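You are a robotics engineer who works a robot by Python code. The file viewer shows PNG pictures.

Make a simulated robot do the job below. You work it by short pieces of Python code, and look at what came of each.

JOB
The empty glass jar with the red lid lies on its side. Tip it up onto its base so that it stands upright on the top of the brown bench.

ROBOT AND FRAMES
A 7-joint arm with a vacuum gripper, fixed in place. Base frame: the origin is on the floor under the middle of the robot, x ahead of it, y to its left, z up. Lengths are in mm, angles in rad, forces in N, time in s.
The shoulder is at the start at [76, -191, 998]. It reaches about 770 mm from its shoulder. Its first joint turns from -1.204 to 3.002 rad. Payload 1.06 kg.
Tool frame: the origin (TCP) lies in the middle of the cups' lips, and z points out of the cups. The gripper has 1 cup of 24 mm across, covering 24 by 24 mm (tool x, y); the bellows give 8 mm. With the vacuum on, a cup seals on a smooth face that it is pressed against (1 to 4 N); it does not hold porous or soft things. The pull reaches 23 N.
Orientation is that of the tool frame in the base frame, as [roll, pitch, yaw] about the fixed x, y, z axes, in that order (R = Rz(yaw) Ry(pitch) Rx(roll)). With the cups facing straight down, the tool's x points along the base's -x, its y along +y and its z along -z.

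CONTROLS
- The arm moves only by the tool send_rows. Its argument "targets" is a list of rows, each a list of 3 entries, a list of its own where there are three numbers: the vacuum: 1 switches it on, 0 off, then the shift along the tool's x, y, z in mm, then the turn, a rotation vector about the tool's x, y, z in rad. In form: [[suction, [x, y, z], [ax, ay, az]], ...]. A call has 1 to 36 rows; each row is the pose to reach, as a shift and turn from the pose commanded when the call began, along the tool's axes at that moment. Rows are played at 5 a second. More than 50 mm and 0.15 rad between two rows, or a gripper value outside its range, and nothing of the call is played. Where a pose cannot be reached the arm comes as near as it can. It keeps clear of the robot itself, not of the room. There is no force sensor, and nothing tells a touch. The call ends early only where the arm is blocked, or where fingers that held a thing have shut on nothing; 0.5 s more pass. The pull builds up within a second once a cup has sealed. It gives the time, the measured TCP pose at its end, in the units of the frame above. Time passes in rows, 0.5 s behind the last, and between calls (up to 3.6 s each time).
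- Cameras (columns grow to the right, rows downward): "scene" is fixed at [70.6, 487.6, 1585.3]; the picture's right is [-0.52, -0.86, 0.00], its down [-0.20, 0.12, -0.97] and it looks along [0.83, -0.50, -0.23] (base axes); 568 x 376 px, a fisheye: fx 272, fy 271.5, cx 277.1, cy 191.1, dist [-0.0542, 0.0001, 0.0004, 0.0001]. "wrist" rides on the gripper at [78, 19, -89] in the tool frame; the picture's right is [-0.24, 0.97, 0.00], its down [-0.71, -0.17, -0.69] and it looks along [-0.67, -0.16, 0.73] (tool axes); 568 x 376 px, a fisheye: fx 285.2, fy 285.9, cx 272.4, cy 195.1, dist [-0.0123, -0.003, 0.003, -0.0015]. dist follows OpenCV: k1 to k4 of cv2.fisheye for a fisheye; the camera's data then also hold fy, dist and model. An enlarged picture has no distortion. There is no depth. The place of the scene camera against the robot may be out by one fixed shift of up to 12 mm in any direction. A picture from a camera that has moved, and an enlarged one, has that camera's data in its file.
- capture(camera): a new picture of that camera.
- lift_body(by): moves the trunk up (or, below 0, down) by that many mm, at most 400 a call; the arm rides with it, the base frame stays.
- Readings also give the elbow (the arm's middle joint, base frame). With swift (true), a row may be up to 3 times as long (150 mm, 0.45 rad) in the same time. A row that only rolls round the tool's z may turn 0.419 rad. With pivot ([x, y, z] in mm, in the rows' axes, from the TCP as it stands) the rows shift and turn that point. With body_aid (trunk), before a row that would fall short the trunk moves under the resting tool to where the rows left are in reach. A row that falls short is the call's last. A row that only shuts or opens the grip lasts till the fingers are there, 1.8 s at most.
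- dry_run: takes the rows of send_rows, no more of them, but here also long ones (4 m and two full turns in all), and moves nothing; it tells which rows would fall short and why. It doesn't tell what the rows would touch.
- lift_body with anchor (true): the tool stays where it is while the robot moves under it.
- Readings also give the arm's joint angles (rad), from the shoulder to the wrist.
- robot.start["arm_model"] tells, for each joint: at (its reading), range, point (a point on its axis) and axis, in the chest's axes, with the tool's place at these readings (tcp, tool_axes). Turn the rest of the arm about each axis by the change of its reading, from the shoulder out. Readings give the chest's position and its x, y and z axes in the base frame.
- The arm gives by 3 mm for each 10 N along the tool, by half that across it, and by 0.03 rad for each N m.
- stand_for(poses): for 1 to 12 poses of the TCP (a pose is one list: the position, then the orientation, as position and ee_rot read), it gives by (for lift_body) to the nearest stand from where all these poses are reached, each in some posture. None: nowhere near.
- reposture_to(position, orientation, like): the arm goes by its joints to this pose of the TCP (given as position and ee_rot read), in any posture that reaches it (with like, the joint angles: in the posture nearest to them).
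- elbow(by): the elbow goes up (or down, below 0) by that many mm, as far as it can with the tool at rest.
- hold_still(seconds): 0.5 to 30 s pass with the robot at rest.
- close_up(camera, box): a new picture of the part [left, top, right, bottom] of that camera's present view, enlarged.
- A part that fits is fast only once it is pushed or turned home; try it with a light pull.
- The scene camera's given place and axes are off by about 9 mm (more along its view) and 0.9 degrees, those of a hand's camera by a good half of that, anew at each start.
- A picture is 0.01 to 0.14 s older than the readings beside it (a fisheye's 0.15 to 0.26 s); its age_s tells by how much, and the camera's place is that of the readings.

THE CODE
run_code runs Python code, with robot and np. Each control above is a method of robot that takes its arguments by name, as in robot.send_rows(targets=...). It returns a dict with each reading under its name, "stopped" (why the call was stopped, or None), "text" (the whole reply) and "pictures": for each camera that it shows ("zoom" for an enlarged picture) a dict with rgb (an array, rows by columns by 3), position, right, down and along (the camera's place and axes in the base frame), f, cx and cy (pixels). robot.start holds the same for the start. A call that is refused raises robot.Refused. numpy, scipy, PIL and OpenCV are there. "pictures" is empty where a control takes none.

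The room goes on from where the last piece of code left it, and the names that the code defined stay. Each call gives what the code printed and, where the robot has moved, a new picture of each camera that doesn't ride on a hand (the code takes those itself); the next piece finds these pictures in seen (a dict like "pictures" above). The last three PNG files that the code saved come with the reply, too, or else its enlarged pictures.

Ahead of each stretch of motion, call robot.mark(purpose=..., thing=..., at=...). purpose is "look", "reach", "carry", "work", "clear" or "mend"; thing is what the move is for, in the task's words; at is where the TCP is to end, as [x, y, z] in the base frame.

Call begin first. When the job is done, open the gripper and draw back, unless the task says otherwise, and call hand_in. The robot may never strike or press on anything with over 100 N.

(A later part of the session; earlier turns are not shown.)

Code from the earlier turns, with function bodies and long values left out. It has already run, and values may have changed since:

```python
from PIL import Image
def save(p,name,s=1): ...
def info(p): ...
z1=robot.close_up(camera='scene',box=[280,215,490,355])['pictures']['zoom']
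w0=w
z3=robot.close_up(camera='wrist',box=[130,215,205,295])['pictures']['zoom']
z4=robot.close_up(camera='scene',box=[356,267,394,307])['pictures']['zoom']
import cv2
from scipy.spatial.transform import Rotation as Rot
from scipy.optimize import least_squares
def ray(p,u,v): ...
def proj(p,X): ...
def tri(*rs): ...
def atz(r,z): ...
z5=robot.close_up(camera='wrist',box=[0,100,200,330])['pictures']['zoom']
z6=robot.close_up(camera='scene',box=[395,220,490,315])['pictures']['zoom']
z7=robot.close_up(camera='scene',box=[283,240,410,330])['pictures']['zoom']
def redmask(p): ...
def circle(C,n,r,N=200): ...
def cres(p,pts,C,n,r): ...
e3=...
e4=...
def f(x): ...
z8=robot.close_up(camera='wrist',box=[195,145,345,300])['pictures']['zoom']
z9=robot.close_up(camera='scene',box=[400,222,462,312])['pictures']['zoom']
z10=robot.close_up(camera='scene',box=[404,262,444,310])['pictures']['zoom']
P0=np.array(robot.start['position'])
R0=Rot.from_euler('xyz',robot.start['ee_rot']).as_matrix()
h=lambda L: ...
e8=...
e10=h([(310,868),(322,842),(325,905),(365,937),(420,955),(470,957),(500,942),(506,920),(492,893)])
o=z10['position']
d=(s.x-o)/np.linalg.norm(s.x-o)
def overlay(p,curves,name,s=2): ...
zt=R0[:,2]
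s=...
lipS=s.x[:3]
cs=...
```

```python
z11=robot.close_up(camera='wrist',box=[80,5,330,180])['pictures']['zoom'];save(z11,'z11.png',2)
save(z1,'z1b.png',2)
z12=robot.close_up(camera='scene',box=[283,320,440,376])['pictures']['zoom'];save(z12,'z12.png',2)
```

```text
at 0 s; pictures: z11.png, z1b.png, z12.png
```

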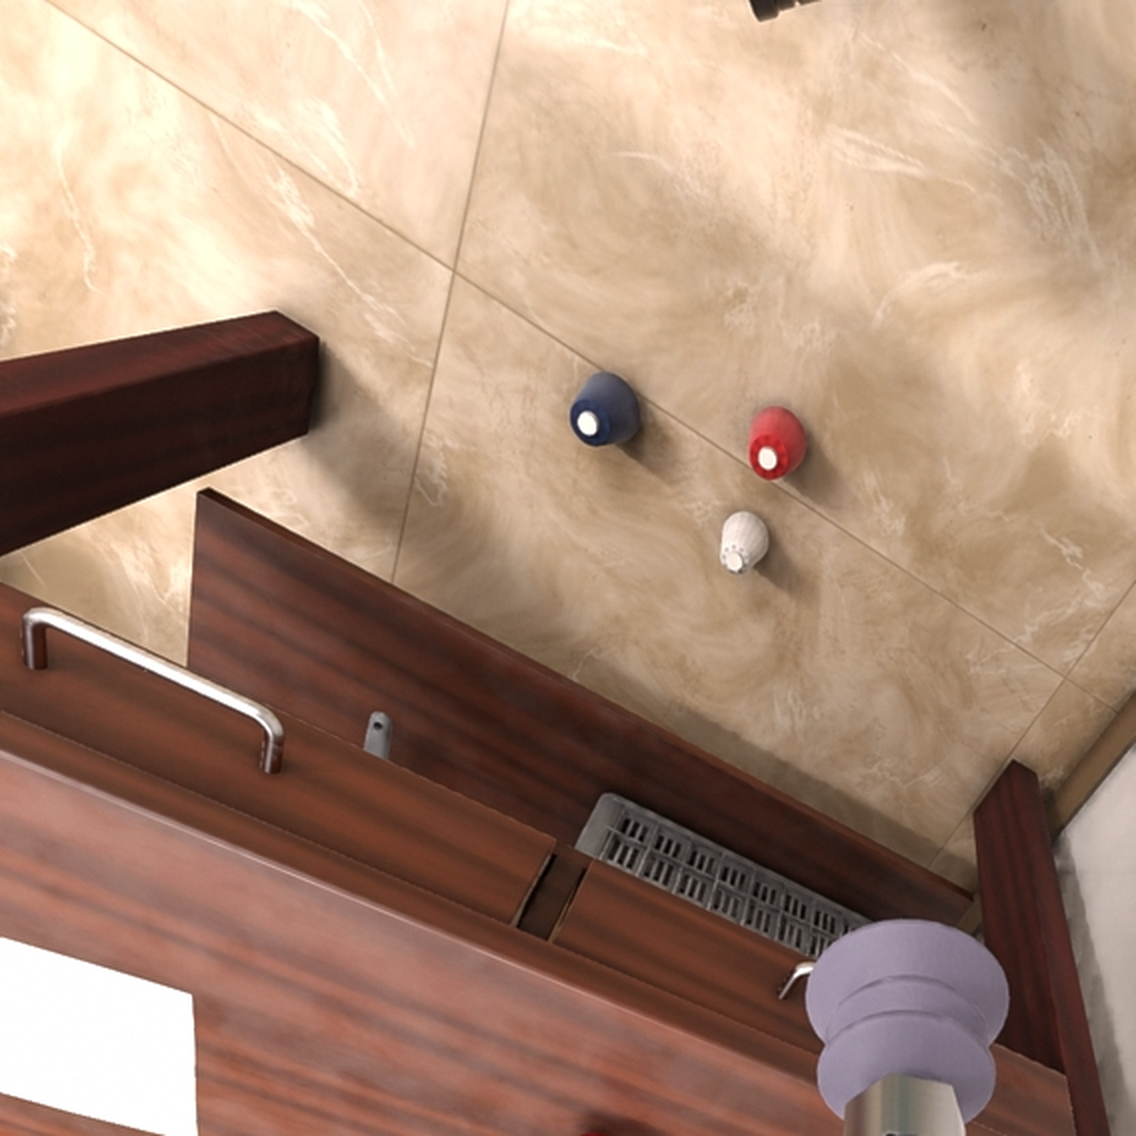

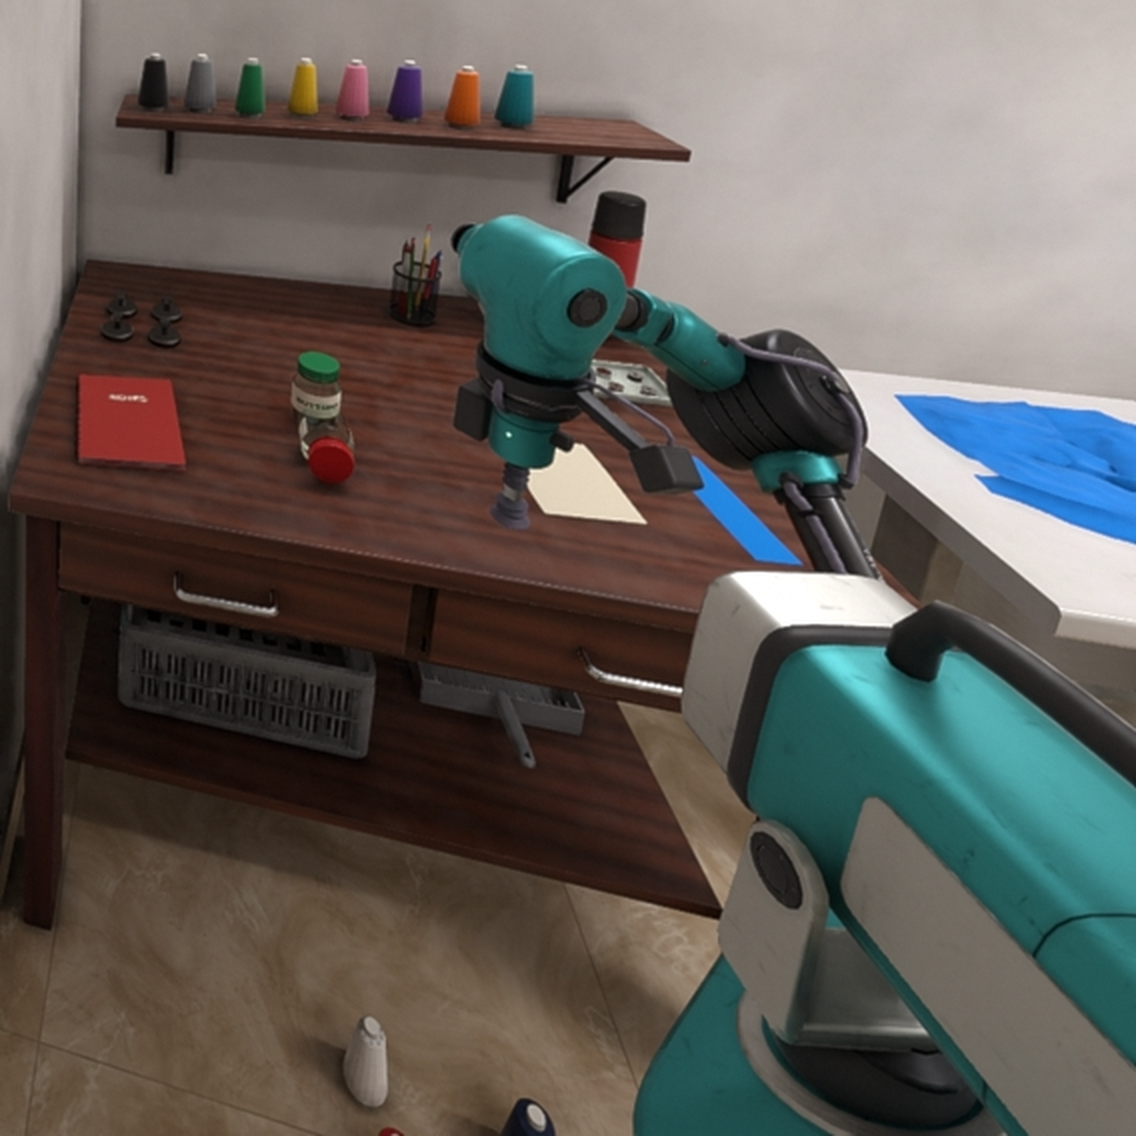

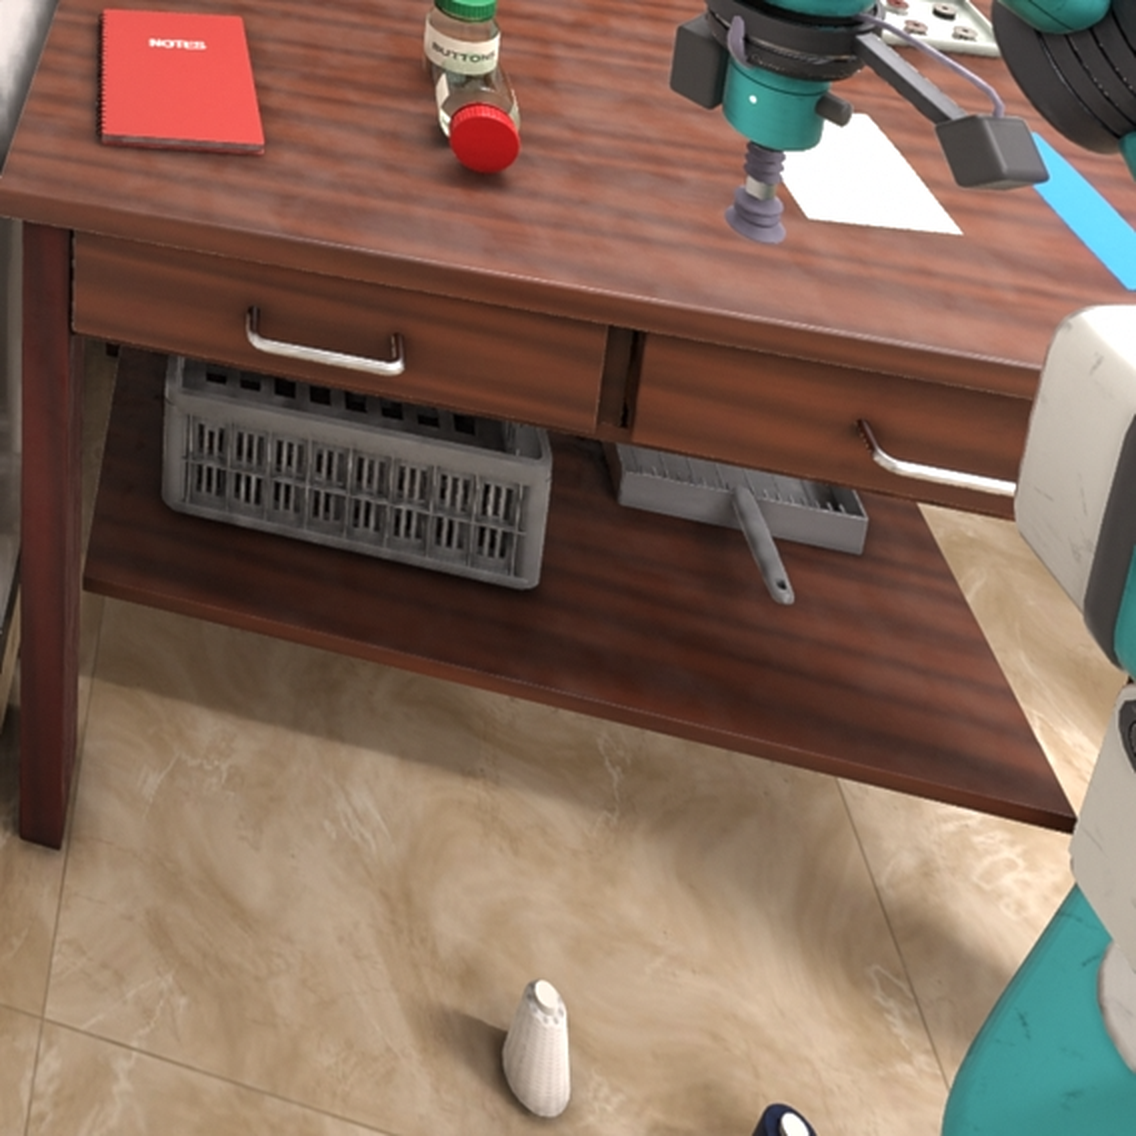

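```python
def corr(p,c):
    A=np.stack([p['right'],p['down'],p['along']],1).astype(float)
    q=dict(p);q['position']=np.array(p['position'])+A@c[:3]
    B=A@Rot.from_rotvec(c[3:6]).as_matrix();q['right'],q['down'],q['along']=B.T
    return q
isS=lambda p: abs(p['position'][2]-1585.3)<1
# name: (constraint, [(pic,u2x,v2x)])
obs={
'p1':('b',[(z5,497,346),(z6,491,739)]),'p2':('b',[(z5,706,409),(z6,302,718)]),'p3':('b',[(z5,536,495),(z6,374,594)]),
'b1':('b',[(z5,172,195),(z6,779,815)]),'b2':('b',[(z5,287,231),(z6,692,805)]),
'pen':('',[(z5,600,910),(z6,89,189)]),
'white':('',[(z11,735,561),(z12,546,995)]),'blue':('',[(z11,588,423),(z1,536,1116)]),
'tile':('f',[(z11,1066,677),(z12,43,1019)]),'foot':('f',[(z11,1013,759),(z12,61,849)]),
'hole':('',[(z11,378,725),(z12,783,584)]),
'note':('',[(z8,821,821),(z7,162,627)]),
'dr':('',[(z11,591,861),(z12,595,432)]),
'green':('',[(z3,447,907),(z4,518,264)]),
}
def ba(obs,lids,extra=None,x0=None):
    names=list(obs)
    def unpack(x): return x[:6],x[6:12],x[12],x[13:18],dict(zip(names,x[18:].reshape(-1,3)))
    def f(x):
        cs,cw,hb,L,pts=unpack(x);cc=lambda p:corr(p,cs if isS(p) else cw)
        r=[cs[:3]/[9,9,14],cs[3:]/.012,cw[:3]/[4,4,8],cw[3:]/.007]
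        for n in names:
            for p,u,v in obs[n][1]:
                o,d=ray(cc(p),(u-.5)/2,(v-.5)/2);e=pts[n]-o;e=e/np.linalg.norm(e)
                r.append((e-d)/.001)
            if obs[n][0]=='b': r.append([(pts[n][2]-hb)/.5])
            if obs[n][0]=='f': r.append([pts[n][2]/1])
        r.append(cres(cc(z8),e8,P0,R0[:,2],12)/.6);r.append(cres(cc(z10),e10,P0,R0[:,2],12)/2.)
        n=np.array([np.cos(L[3]),np.sin(L[3]),0])
        for p,e in lids: r.append(cres(cc(p),e,L[:3],n,L[4])/.8)
        return np.concatenate(r)
    X=[tri(*[ray(p,u/2,v/2) for p,u,v in obs[n][1]])[0] for n in names]
    x=np.r_[np.zeros(12),800,670,-400,835,-.8,29,np.ravel(X)]
    s=least_squares(f,x,x_scale='jac',loss='soft_l1');J=s.jac;sd=np.sqrt(np.diag(np.linalg.pinv(J.T@J)))
    return unpack(s.x),unpack(sd),s
np.set_printoptions(precision=3,suppress=True,linewidth=150)
(cs,cw,hb,L,pts),sd,s=ba(obs,[(z3,e3),(z4,e4)])
print(s.cost,np.abs(s.fun).max());print(cs,cw,hb,L);print(sd[:4]);print(pts)
```

```text
4.546848387086453 1.7928181839993562
[-2.561  1.815  6.765  0.003 -0.007  0.006] [ 1.036  3.842 14.343  0.002 -0.    -0.   ] 800.6191212064839 [ 677.879 -398.811  831.087   -0.807   28.366]
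(array([4.361, 3.907, 4.676, 0.006, 0.006, 0.006]), array([0.637, 0.668, 1.517, 0.006, 0.006, 0.006]), np.float64(7.5837731633155485), array([3.843, 3.215, 2.974, 0.021, 0.23 ]))
{'p1': array([ 421.638, -679.301,  800.62 ]), 'p2': array([ 498.641, -588.877,  800.626]), 'p3': array([ 540.197, -781.466,  800.62 ]), 'b1': array([ 296.146, -759.022,  800.613]), 'b2': array([ 327.982, -721.222,  800.616]), 'pen': array([ 914.116, -974.962,  965.179]), 'white': array([ 498.599, -342.189,  110.858]), 'blue': array([ 341.625, -441.533,  109.995]), 'tile': array([761.836,  12.113,  -0.015]), 'foot': array([860.513, -76.687,   0.031]), 'hole': array([ 521.186, -730.401,  286.372]), 'note': array([ 891.545, -138.229,  804.826]), 'dr': array([ 547.722, -392.181,  644.888]), 'green': array([ 789.145, -508.079,  891.368])}
at 0 s; pictures: none, as the robot has not moved
```

```python
S=lambda p:corr(p,cs);W=lambda p:corr(p,cw)
A=atz(ray(S(z7),0,703/2),798);B=atz(ray(S(z7),1135/2,897/2),798);print('edge',A,B,atz(ray(W(z5),60/2,0),798),atz(ray(W(z5),1135/2,437/2),798))
e=(B-A)/np.linalg.norm(B-A);nb=np.array([-e[1],e[0],0]);print(e,nb,'lid from edge',(L[:3]-A)@nb,'green',(pts['green']-A)@nb,'shoulder',(np.array([76,-191,998])-A)@nb)
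am=robot.start['arm_model']
def fk(q,cp,ca,full=False):
    T=np.eye(4);ps=[];axs=[]
    for i in range(7):
        a=np.array(am['axis'][i]);a=a/np.linalg.norm(a);p=np.array(am['point'][i])
        ps.append(T[:3,:3]@p+T[:3,3]);axs.append(T[:3,:3]@a)
        R=Rot.from_rotvec(a*(q[i]-am['at'][i])).as_matrix();M=np.eye(4);M[:3,:3]=R;M[:3,3]=p-R@p;T=T@M
    C=np.array(ca).T
    P=C@(T[:3,:3]@np.array(am['tcp'])+T[:3,3])+cp;R=C@T[:3,:3]@np.array(am['tool_axes']).T
    if full: return P,R,np.array(ps)@C.T+cp,np.array(axs)@C.T
    return P,R
cp=np.array(robot.start['chest position']);ca=robot.start['chest axes'];q0=np.array(robot.start['joint angles'])
print(fk(q0,cp,ca,True))
def tool(yaw,down,roll):
    # z along yaw, pitched down; roll 0: camera (tool x) on top, +90deg: camera on the right
    z=np.array([np.cos(yaw)*np.cos(down),np.sin(yaw)*np.cos(down),-np.sin(down)])
    up=np.array([np.cos(yaw)*np.sin(down),np.sin(yaw)*np.sin(down),np.cos(down)])
    x=up*np.cos(roll)+np.cross(z,up)*np.sin(roll)
    return np.stack([x,np.cross(z,x),z],1)
pose=lambda P,R:[float(v) for v in np.r_[P,Rot.from_matrix(R).as_euler('xyz')]]
ax=np.array([np.cos(L[3]),np.sin(L[3]),0])
for roll in(0,np.pi/2,-np.pi/2):
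    print(roll,robot.stand_for(poses=[pose(L[:3]+[0,0,10],tool(L[3],0.1,roll))])['text'])
    for d in (0,40,70):
        print(d,robot.stand_for(poses=[pose(L[:3]+[0,0,10],tool(L[3],0.1,roll)),pose(L[:3]+ax*d+[0,0,75],tool(L[3],np.pi/2,roll))])['text'])
```

```text
edge [894.  -23.1 798. ] [ 473.9 -441.6  798. ] [ 211.9 -696.1  798. ] [ 595.9 -310.9  798. ]
[-0.708 -0.706  0.   ] [ 0.706 -0.708  0.   ] lid from edge 113.64518708615749 green 269.58345070379517 shoulder -458.3591881627007
(array([ 324.183,  -90.133, 1142.563]), array([[-1.   ,  0.002, -0.001],
       [ 0.002,  1.   ,  0.001],
       [ 0.001,  0.001, -1.   ]]), array([[  76.215, -122.196,  997.68 ],
       [  76.228, -189.196,  997.68 ],
       [ 129.508, -238.502, 1051.644],
       [ 264.031, -329.419, 1189.759],
       [ 312.238, -271.032, 1244.821],
       [ 324.223,  -90.283, 1325.559],
       [ 324.283,  -90.198, 1270.589]]), array([[ 0.   , -1.   ,  0.   ],
       [ 0.712,  0.   , -0.703],
       [ 0.589, -0.545,  0.597],
       [-0.729, -0.041,  0.683],
       [ 0.353,  0.833,  0.427],
       [-0.921,  0.389,  0.001],
       [-0.001,  0.001, -1.   ]]))
0 by: -100.0
0 by: None
40 by: None
70 by: None
1.5707963267948966 by: -100.0
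0 by: None
40 by: None
70 by: None
-1.5707963267948966 by: -100.0
0 by: None
40 by: None
70 by: None
at 0 s; pictures: scene
```

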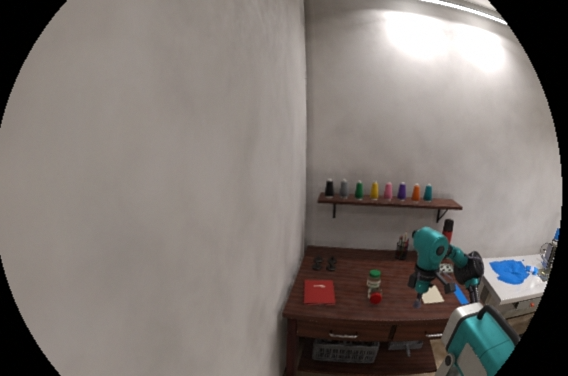

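```python
lat0=(L[:3]-A)@e
def bp(lat,dep,z): 
    P=A+e*(lat0+lat)+nb*dep;P[2]=z;return P
for dep in (50,70,90,110,130):
    row=[]
    for lat in (0,40,80,120,160,200,280):
        r=robot.stand_for(poses=[pose(bp(lat,dep,897),tool(L[3],np.pi/2,np.pi/2))]);row.append(r['by'])
    print(dep,row)
```

```text
50 [None, None, 0.0, 0.0, 0.0, 0.0, 0.0]
70 [None, None, None, 0.0, 0.0, 0.0, 0.0]
90 [None, None, None, None, None, 0.0, 0.0]
110 [None, None, None, None, None, None, None]
130 [None, None, None, None, None, None, None]
at 0 s; pictures: scene
```

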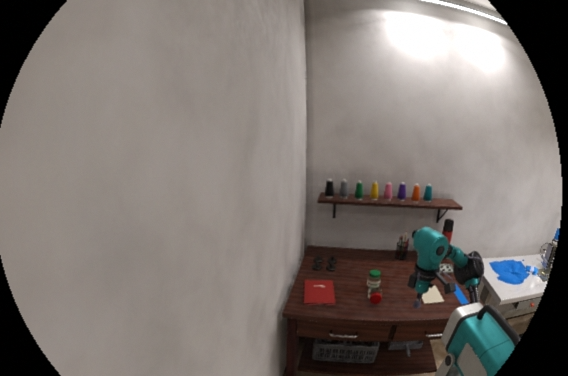

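```python
lo=np.array(am['range'])[:,0];hi=np.array(am['range'])[:,1]
def ik(P,R,qs,cp=cp,ca=ca,w=0.01):
    def f(q):
        p,r=fk(q,cp,ca);return np.r_[p-P,300*Rot.from_matrix(r.T@R).as_rotvec(),w*(q-qs)]
    s=least_squares(f,np.clip(qs,lo+1e-3,hi-1e-3),bounds=(lo,hi));return s.x,np.linalg.norm(s.fun[:6])
def rows_from(P,R,poses,suc):
    return [[suc,[float(v) for v in R.T@(p-P)],[float(v) for v in Rot.from_matrix(R.T@r).as_rotvec()]] for p,r in poses]
G=L[:3]+[0,0,10]
for roll in(0,np.pi/4,np.pi/2,-np.pi/2,-np.pi/4):
    Rg=tool(L[3],0.1,roll)
    q,err=ik(G,Rg,q0,w=1);print('roll',roll,q,err,'elbow',fk(q,cp,ca,True)[2][3],'turn',Rot.from_matrix(R0.T@Rg).magnitude())
    print(robot.dry_run(targets=rows_from(P0,R0,[(G-ax*60+[0,0,50],Rg),(G,Rg)],0))['text'])
```

```text
roll 0 [ 2.204  0.425 -2.566  1.233 -2.862  1.421 -3.002] 267.18758734334324 elbow [ 358.375 -299.26   987.439] turn 2.553801262286188
would fall short: row 1, 2 (row 1: joint 1, 6 at its end (1 is at the shoulder); short by 469.0 mm and 2.513 rad; another posture of the arm reaches the last pose; with body_aid the robot looks for a place from which the rows are in reach)
roll 0.7853981633974483 [ 2.38   0.484 -2.566  1.254 -2.799  1.265 -3.002] 63.87591723700601 elbow [ 348.901 -315.83  1035.625] turn 2.027446815673594
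would fall short: row 1, 2 (row 1: joint 1, 6 at its end (1 is at the shoulder); short by 467.0 mm and 1.99 rad; another posture of the arm reaches the last pose; with body_aid the robot looks for a place from which the rows are in reach)
roll 1.5707963267948966 [ 2.441  0.454 -2.566  1.169 -2.61   1.176 -2.513] 0.008997532966952914 elbow [ 349.664 -307.409 1053.224] turn 1.6262424126284962
would fall short: row 1 (row 1: joint 1, 6 at its end (1 is at the shoulder); short by 456.0 mm and 1.553 rad; another posture of the arm reaches the last pose; with body_aid the robot looks for a place from which the rows are in reach)
roll -1.5707963267948966 [ 2.3    0.642 -2.157  1.225 -2.862  1.275  0.409] 0.02281430710692165 elbow [ 331.806 -350.576 1019.167] turn 2.5790844364800662
every row is in reach
roll -0.7853981633974483 [ 2.632 -0.171 -2.566  2.513 -1.877  2.007 -3.002] 446.4315866751225 elbow [ 348.914 -122.375 1111.72 ] turn 3.1284713969105793
would fall short: row 1, 2 (row 1: joint 1, 6 at its end (1 is at the shoulder); short by 470.0 mm and 3.072 rad; another posture of the arm reaches the last pose; with body_aid the robot looks for a place from which the rows are in reach)
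at 0 s; pictures: scene
```

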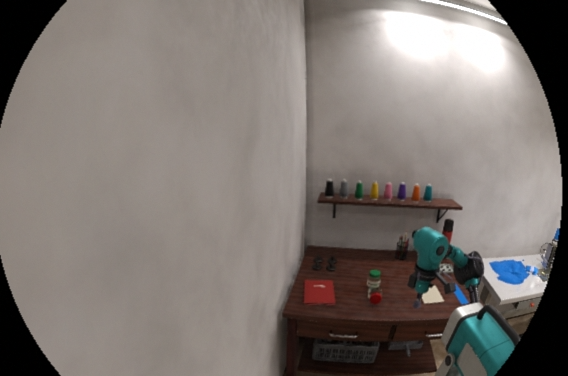

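```python
def ik_fix(P,R,qs,j,val,cp=cp,ca=ca):
    def f(q):
        p,r=fk(q,cp,ca);return np.r_[p-P,300*Rot.from_matrix(r.T@R).as_rotvec(),300*(q[j]-val)]
    s=least_squares(f,qs);return s.x,np.linalg.norm(s.fun)
roll=np.radians(60)
Rg=tool(L[3],0.03,roll)
F=bp(180,82,897);Rf=tool(L[3],np.pi/2,roll)
for nm,P,R,qs in(('grip',G,Rg,np.array([2.44,.45,-2.56,1.17,-2.61,1.18,-2.9])),('half',bp(40,120,905),tool(L[3],.8,roll),np.array([2.2,.45,-2.,.6,-1.6,1.,-2.9])),('final',F,Rf,np.array([2.4,.95,-1.5,.4,-1.2,1.6,-2.]))):
    print(nm)
    q=qs
    for v in np.arange(-2.5,0.6,0.3):
        q,err=ik_fix(P,R,q,2,v);f_=fk(q,cp,ca,True);print(q,round(err,1),f_[2][3].round(),f_[3][5])
```

```text
grip
[ 2.394  0.476 -2.5    1.173 -2.723  1.251 -3.026] 0.0 [ 350. -312. 1041.] [-0.447 -0.395 -0.802]
[ 2.29   0.614 -2.2    1.216 -2.916  1.312 -3.191] 0.0 [ 336. -344. 1016.] [-0.348 -0.297 -0.889]
[ 2.149  0.71  -1.9    1.257 -3.084  1.341 -3.346] 0.0 [ 323. -365.  987.] [-0.246 -0.196 -0.949]
[ 1.982  0.763 -1.6    1.293 -3.232  1.344 -3.491] 0.0 [ 310. -377.  956.] [-0.146 -0.098 -0.984]
[ 1.803  0.776 -1.3    1.326 -3.366  1.327 -3.63 ] 0.0 [ 299. -381.  924.] [-0.046 -0.002 -0.999]
[ 1.624  0.749 -1.     1.357 -3.496  1.289 -3.771] 0.0 [ 289. -377.  891.] [ 0.056  0.095 -0.994]
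[ 1.456  0.677 -0.7    1.387 -3.627  1.225 -3.923] 0.0 [ 279. -364.  856.] [ 0.164  0.197 -0.967]
[ 1.316  0.551 -0.4    1.415 -3.764  1.124 -4.093] 0.0 [ 272. -337.  820.] [ 0.281  0.307 -0.909]
[ 1.225  0.365 -0.1    1.442 -3.901  0.973 -4.29 ] 0.0 [ 268. -294.  788.] [ 0.405  0.422 -0.811]
[ 1.203  0.138  0.2    1.461 -4.018  0.77  -4.512] 0.0 [ 272. -236.  771.] [ 0.527  0.533 -0.662]
[ 1.253 -0.084  0.5    1.47  -4.075  0.541 -4.764] 0.0 [ 283. -178.  777.] [ 0.634  0.626 -0.455]
half
[ 2.702  0.692 -2.5    0.973 -1.599  0.941 -4.121] 0.0 [ 296. -369. 1105.] [-0.128  0.77  -0.626]
[ 2.595  0.777 -2.2    0.979 -1.814  1.063 -4.138] 0.0 [ 293. -384. 1081.] [-0.113  0.776 -0.62 ]
[ 2.464  0.834 -1.9    0.993 -2.     1.171 -4.174] 0.0 [ 291. -394. 1057.] [-0.082  0.789 -0.609]
[ 2.318  0.864 -1.6    1.011 -2.171  1.266 -4.223] 0.0 [ 291. -400. 1032.] [-0.039  0.806 -0.591]
[ 2.163  0.867 -1.3    1.035 -2.334  1.352 -4.284] 0.0 [ 292. -401. 1007.] [ 0.015  0.823 -0.567]
[ 2.01   0.843 -1.     1.064 -2.501  1.431 -4.36 ] 0.0 [ 295. -398.  981.] [ 0.081  0.841 -0.535]
[ 1.865  0.787 -0.7    1.1   -2.681  1.504 -4.456] 0.0 [ 299. -390.  954.] [ 0.164  0.856 -0.49 ]
[ 1.739  0.693 -0.4    1.146 -2.886  1.567 -4.579] 0.0 [ 306. -373.  925.] [ 0.269  0.864 -0.425]
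[ 1.647  0.553 -0.1    1.205 -3.127  1.61  -4.742] 0.0 [ 316. -345.  897.] [ 0.4    0.855 -0.331]
[ 1.607  0.361  0.2    1.274 -3.406  1.606 -4.946] 0.0 [ 330. -301.  876.] [ 0.55   0.811 -0.199]
[ 1.638  0.138  0.5    1.342 -3.7    1.528 -5.171] 0.0 [ 347. -244.  873.] [ 0.689  0.724 -0.045]
final
[ 2.08   0.565 -2.5   -0.545 -0.655  1.953 -5.317] 0.0 [ 338. -336.  955.] [ 0.776  0.631 -0.   ]
[ 2.139  0.483 -2.2   -0.592 -1.014  1.897 -5.405] 0.0 [ 354. -309.  976.] [ 0.828  0.56  -0.   ]
[ 2.233  0.423 -1.9   -0.619 -1.368  1.801 -5.459] 0.0 [ 362. -288. 1011.] [ 0.857  0.515 -0.   ]
[ 2.346  0.403 -1.6   -0.621 -1.712  1.687 -5.464] 0.0 [ 360. -281. 1052.] [ 0.86   0.511 -0.   ]
[ 2.455  0.427 -1.3   -0.6   -2.05   1.583 -5.42 ] 0.0 [ 347. -289. 1090.] [ 0.837  0.548 -0.   ]
[ 2.544  0.486 -1.    -0.56  -2.388  1.511 -5.343] 0.0 [ 328. -309. 1118.] [ 0.792  0.611 -0.   ]
[ 2.598  0.561 -0.7   -0.509 -2.721  1.48  -5.253] 0.0 [ 306. -334. 1131.] [ 0.734  0.679 -0.   ]
[ 2.619  0.637 -0.4   -0.459 -3.038  1.483 -5.169] 0.0 [ 287. -360. 1133.] [ 0.675  0.738 -0.   ]
[ 2.612  0.703 -0.1   -0.416 -3.338  1.507 -5.102] 0.0 [ 272. -382. 1126.] [ 0.624  0.782 -0.   ]
[ 2.585  0.757  0.2   -0.381 -3.622  1.543 -5.052] 0.0 [ 260. -400. 1113.] [ 0.584  0.812 -0.   ]
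[ 2.545  0.797  0.5   -0.356 -3.893  1.583 -5.016] 0.0 [ 252. -415. 1098.] [ 0.554  0.832 -0.   ]
at 0 s; pictures: none, as the robot has not moved
```

```python
for u,v in((335,660),(340,730),(415,570),(445,540)):
    o,d=ray(W(w0),u/2,v/2);o=R0.T@(o-P0);d=R0.T@d;print(o-d*o[0]/d[0])
def slerp(Ra,Rb,t): return Ra@Rot.from_rotvec(t*Rot.from_matrix(Ra.T@Rb).as_rotvec()).as_matrix()
for rl in(-90,-70,-50,110):
    roll=np.radians(rl)
    Ppre=G-ax*70+[0,0,55];Rpre=tool(L[3],0.3,roll)
    poses=[(P0+(Ppre-P0)*t,slerp(R0,Rpre,t**1.3)) for t in np.linspace(0,1,19)[1:]]
    Rg=tool(L[3],0.03,roll)
    poses+=[(G-ax*25,Rg),(G,Rg),(G+ax*12,Rg)]
    for t in np.linspace(0,1,13)[1:]:
        th=t*np.pi/2
        poses.append((bp(190*t**2,113+45*np.sin(np.pi*t)*.4-31*t**2,798+95*np.sin(th)+43*np.cos(th)+8*t),tool(L[3],th+.03*(1-t),roll)))
    poses.append((poses[-1][0]+[0,0,30]-ax*10,poses[-1][1]))
    print(rl,len(poses),robot.dry_run(targets=rows_from(P0,R0,poses,0))['text'])
```

```text
[  0.    -29.721 -56.012]
[  0.    -26.983 -66.633]
[  0.    -18.685 -41.343]
[  0.    -14.371 -36.455]
-90 34 every row is in reach
-70 34 every row is in reach
-50 34 every row is in reach
110 34 would fall short: row 27, 28, 29, 30, 31, 32, 33, 34 (row 27: joint 3, 7 at its end (1 is at the shoulder); short by 17.0 mm and 0.14 rad; another posture of the arm reaches the last pose; with body_aid the robot looks for a place from which the rows are in reach)
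at 0 s; pictures: scene
```

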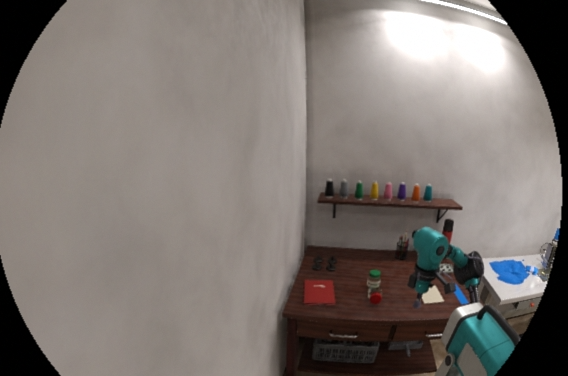

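```python
roll=-np.pi/2
cmd=[P0.copy(),R0.copy()]
def send(poses,suc,dry=False):
    rows=rows_from(cmd[0],cmd[1],poses,0)
    for i,r in enumerate(rows): r[0]=int(suc[i] if hasattr(suc,'__len__') else suc)
    pp=[tuple(cmd)]+list(poses)
    print('max step',max(np.linalg.norm(a[0]-b[0]) for a,b in zip(pp,pp[1:])).round(1),max(Rot.from_matrix(a[1].T@b[1]).magnitude() for a,b in zip(pp,pp[1:])))
    d=robot.dry_run(targets=rows)['text'];print(d)
    if dry or not d.startswith('every'): return None
    r=robot.send_rows(targets=rows);print(r['text'])
    cmd[0],cmd[1]=poses[-1][0].copy(),poses[-1][1].copy()
    print('off',np.array(r['position'])-cmd[0],Rot.from_matrix(Rot.from_euler('xyz',r['ee_rot']).as_matrix()@cmd[1].T).as_rotvec())
    return r
def ease(n,a=.2):
    t=(np.arange(n)+.5)/n;v=np.minimum(1,np.minimum(t,1-t)/a+.1);return np.cumsum(v)/v.sum()
Ppre=G-ax*75+[0,0,50];Rpre=tool(L[3],0.28,roll)
poses=[(P0+(Ppre-P0)*t,slerp(R0,Rpre,t**1.3)) for t in ease(26)]
robot.mark(purpose='reach',thing='empty glass jar with the red lid',at=[float(v) for v in G])
r1=send(poses,0)
w1=robot.capture(camera='wrist')['pictures']['wrist'];save(w1,'w1.png',2)
zz=robot.close_up(camera='scene',box=[340,260,460,350])['pictures']['zoom'];save(zz,'s1.png',2)
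```

```text
max step 21.4 0.1435852112764337
every row is in reach
time: 5.7
position: [624.6, -345.3, 891.1]
ee_rot: [1.854, 0.0, 0.765]
joint angles: [2.236, 0.853, -1.679, 1.62, -2.808, 1.553, 0.047]
elbow: [296.5, -399.0, 1012.1]
joints allow a turn about the tool's z of: [2.967, -3.491]
trunk travel left (down, up): [-291.0, 202.0]
chest position: [59.6, 2.3, 1008.3]
chest axes: [[0.8343, 0.0, -0.5513], [0.0, 1.0, -0.0001], [0.5513, 0.0001, 0.8343]]
off [-1.402 -0.654  0.013] [0.002 0.002 0.001]
at 6 s; pictures: scene, w1.png, s1.png
```

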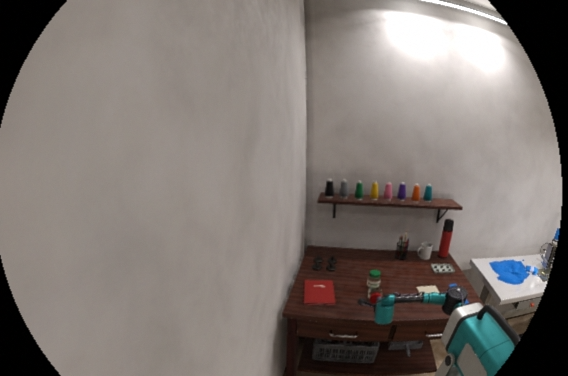

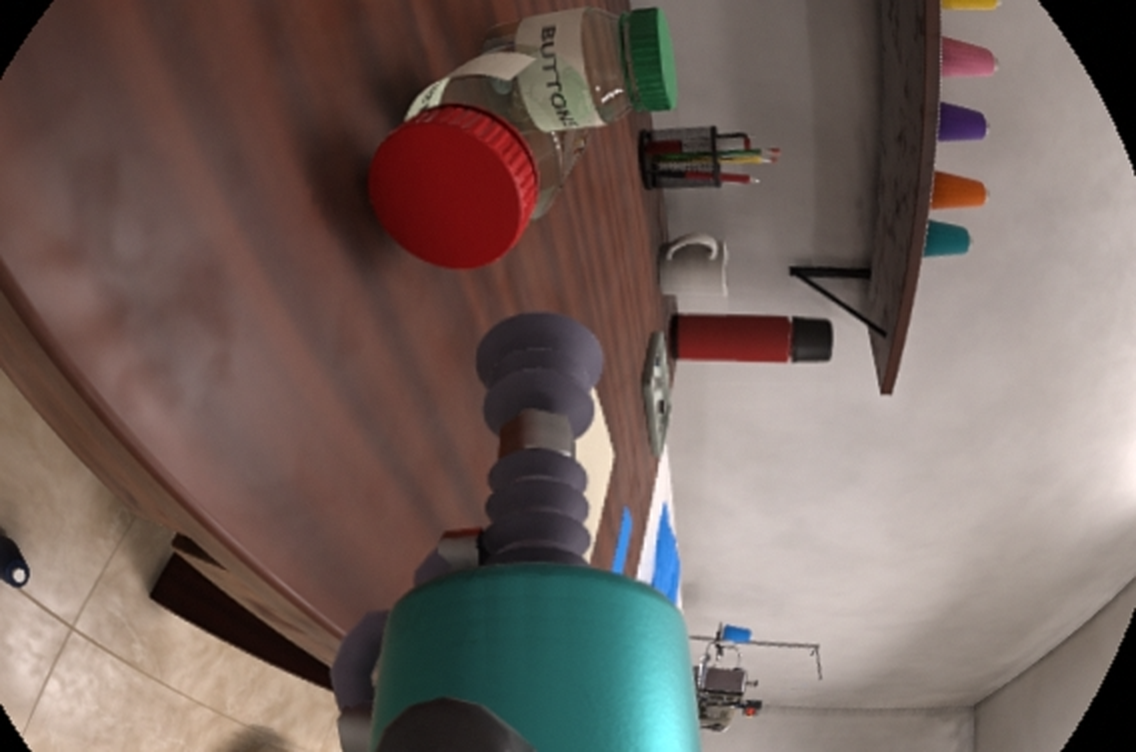

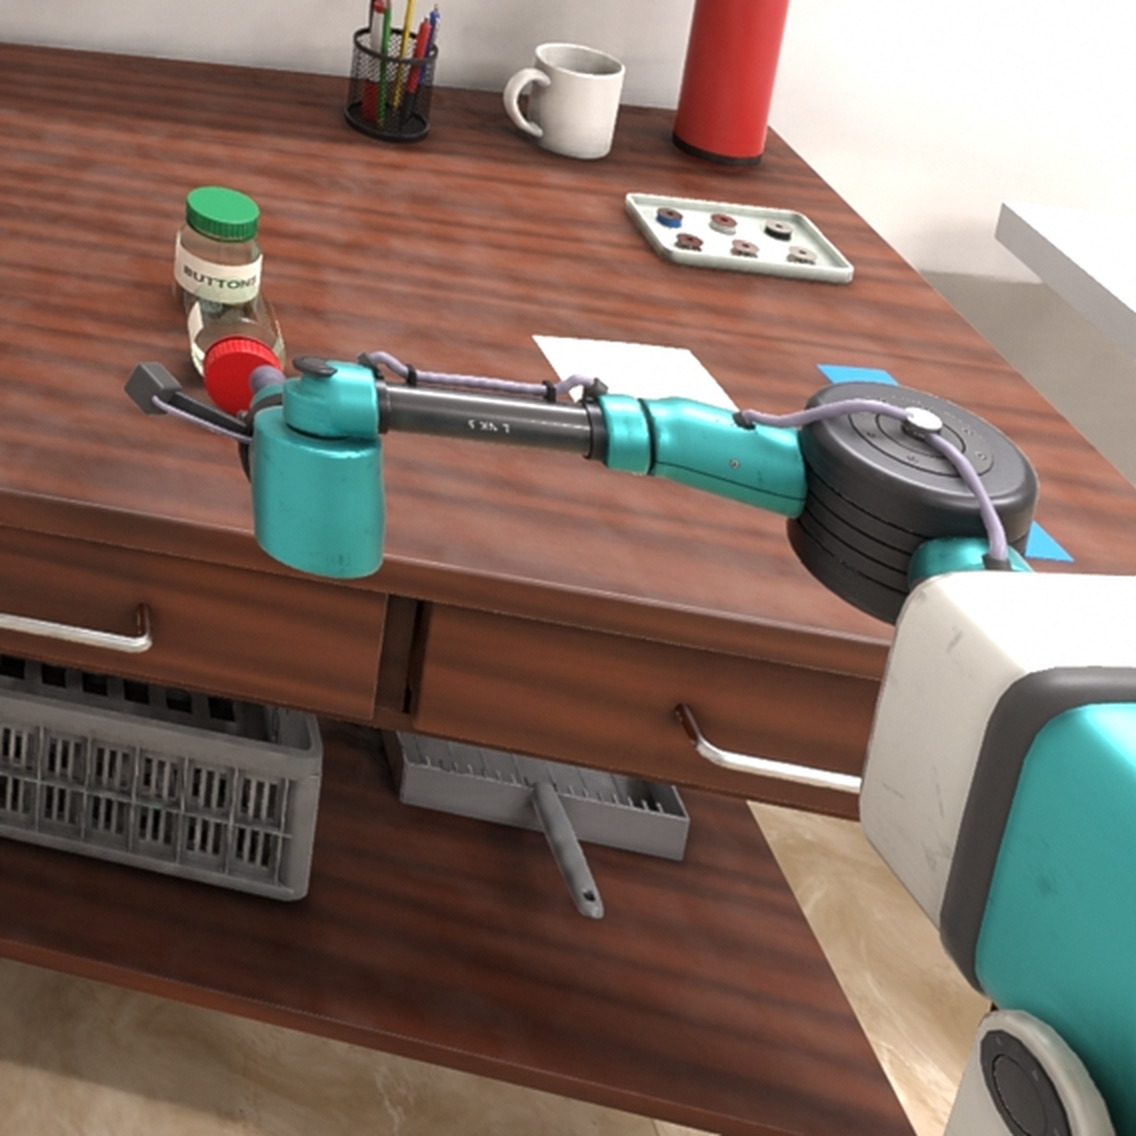

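```python
y1=robot.close_up(camera='wrist',box=[178,2,345,140])['pictures']['zoom'];
overlay(W(y1),[(circle(L[:3],ax,L[4]),(255,255,0)),(pts['green'],(255,255,0))],'y1.png')
y2=robot.close_up(camera='wrist',box=[270,170,360,300])['pictures']['zoom'];overlay(W(y2),[(pts[k],(255,0,0)) for k in('p1','p3','b1','b2')],'y2.png')
y3=robot.close_up(camera='wrist',box=[315,50,425,190])['pictures']['zoom'];overlay(W(y3),[(pts['pen'],(255,0,0))],'y3.png')
```

```text
at 6 s; pictures: y1.png, y2.png, y3.png
```

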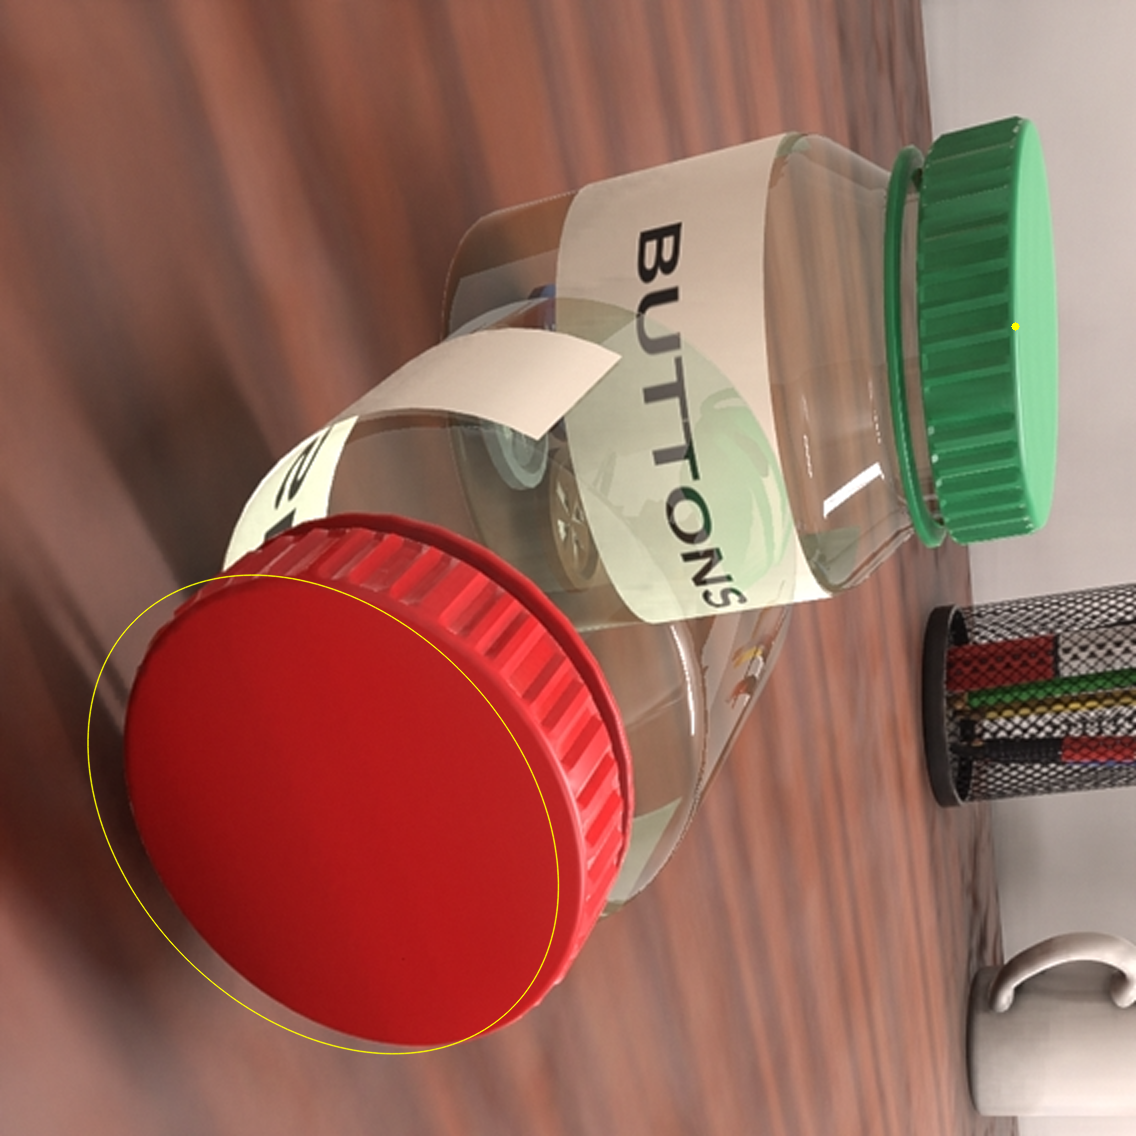

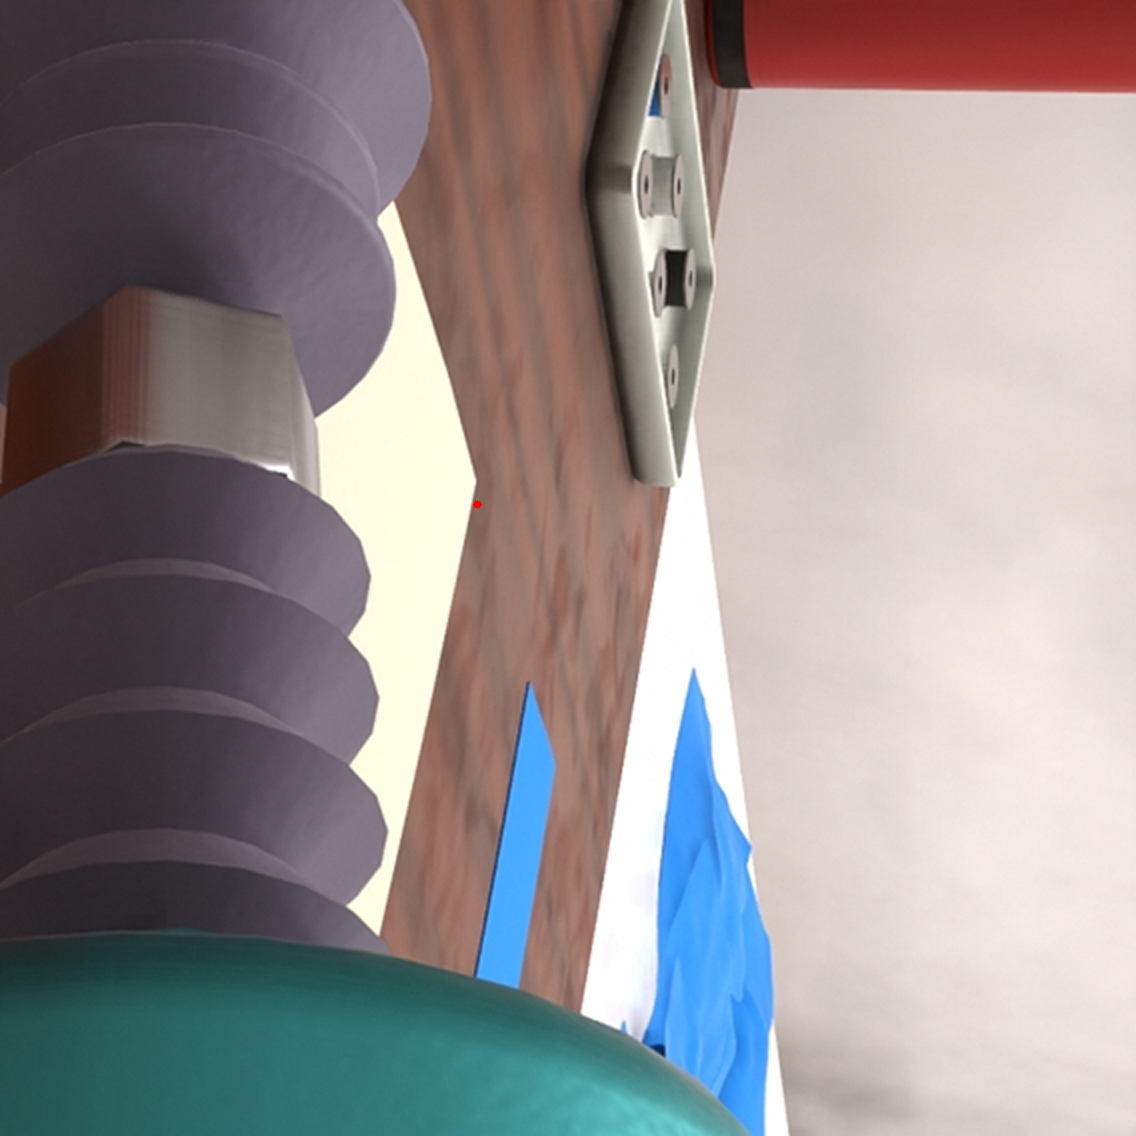

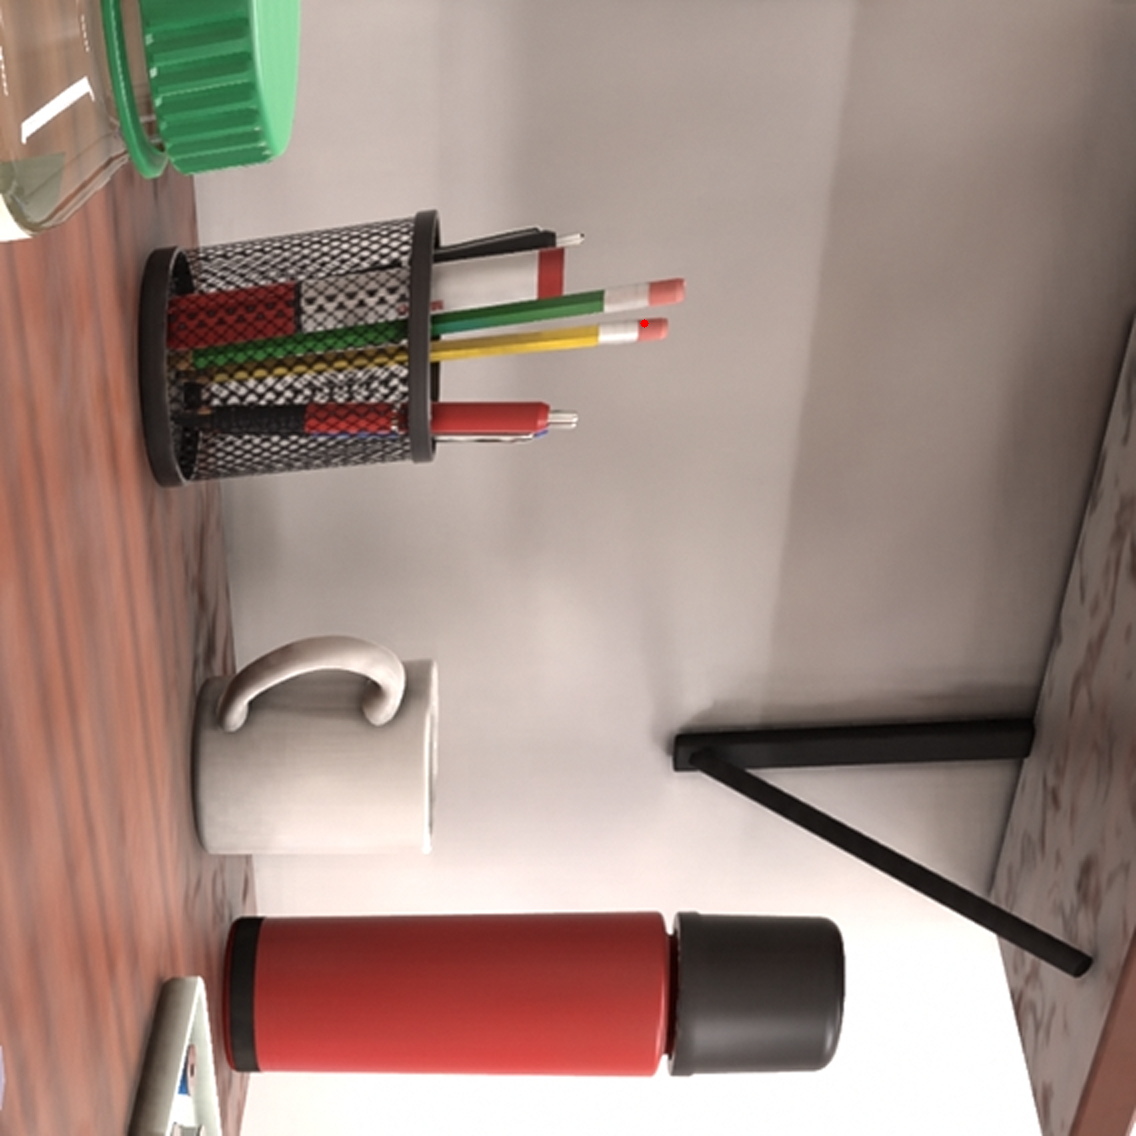

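```python
obs['pen'][1].append((y3,667,328));obs['p3'][1].append((y2,476,483));obs['green'][1].append((y1,1035,325))
obs['b3']=('b',[(z5,383,452),(zz,817,364),(y2,529,682)])
obs['b4']=('b',[(z5,297,430),(zz,885,369),(y2,556,765)])
obs['p4']=('b',[(z5,711,540),(zz,532,335)])
obs['pen2']=('',[(z5,654,896),(z6,59,214),(y3,684,290)])
obs['tile2']=('f',[(z11,454,272),(w1,74,629)])
obs['blue'][1].append((w1,21,577))
obs['lab1']=('',[(y1,621,356),(z4,447,546),(z3,765,559)])
ey1=h([(270,581),(350,596),(430,642),(500,712),(553,800),(570,890),(555,965),(505,1025),(430,1044),(340,1026),(250,974),(180,900),(136,815),(126,740),(145,665),(200,602)])
(cs,cw,hb,L,pts),sd,s=ba(obs,[(z3,e3),(z4,e4),(y1,ey1)])
print(s.cost,np.abs(s.fun).max());print(cs,cw,hb,L);print(sd[:4]);print(pts['green'])
ax=np.array([np.cos(L[3]),np.sin(L[3]),0])
def f(x):
    n=np.array([np.cos(x[3])*np.cos(x[4]),np.sin(x[3])*np.cos(x[4]),np.sin(x[4])]);return cres(W(y1),ey1,x[:3],n,L[4])
s2=least_squares(f,np.r_[L[:4],0]);print(s2.x,np.abs(s2.fun).max())
Hj=pts['green'][2]-hb;Rj=L[2]-hb;print(Hj,Rj)
up=np.array([0,0,1.])
def jar(C,n,H,R): return [(circle(C,n,L[4]),(255,255,0)),(circle(C+n*32,n,R),(0,255,255)),(circle(C+n*(H-4),n,R),(0,255,255)),(circle(C+n*H,n,R-4),(255,0,255))]
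cv=jar(L[:3],ax,Hj,Rj)+jar(pts['green'],-up,Hj,Rj)
overlay(W(y1),cv,'y1.png');overlay(W(z3),cv,'y2.png');overlay(S(z4),cv,'y3.png')
```

```text
20.86014667644372 1.9556328296653902
[-6.509  1.3    2.986  0.006 -0.004  0.006] [ 1.037  3.784 11.303 -0.001 -0.001 -0.001] 797.7870939403927 [ 679.425 -401.309  832.077   -0.791   28.254]
(array([1.969, 1.486, 2.491, 0.002, 0.003, 0.004]), array([0.322, 0.457, 1.292, 0.002, 0.001, 0.004]), np.float64(1.499040831885474), array([0.697, 1.32 , 0.82 , 0.018, 0.184]))
[ 790.499 -509.488  894.636]
[ 679.211 -401.119  831.986   -0.795    0.067] 0.4851620723866823
96.84904024765956 34.28994480161532
at 6 s; pictures: y1.png, y2.png, y3.png
```

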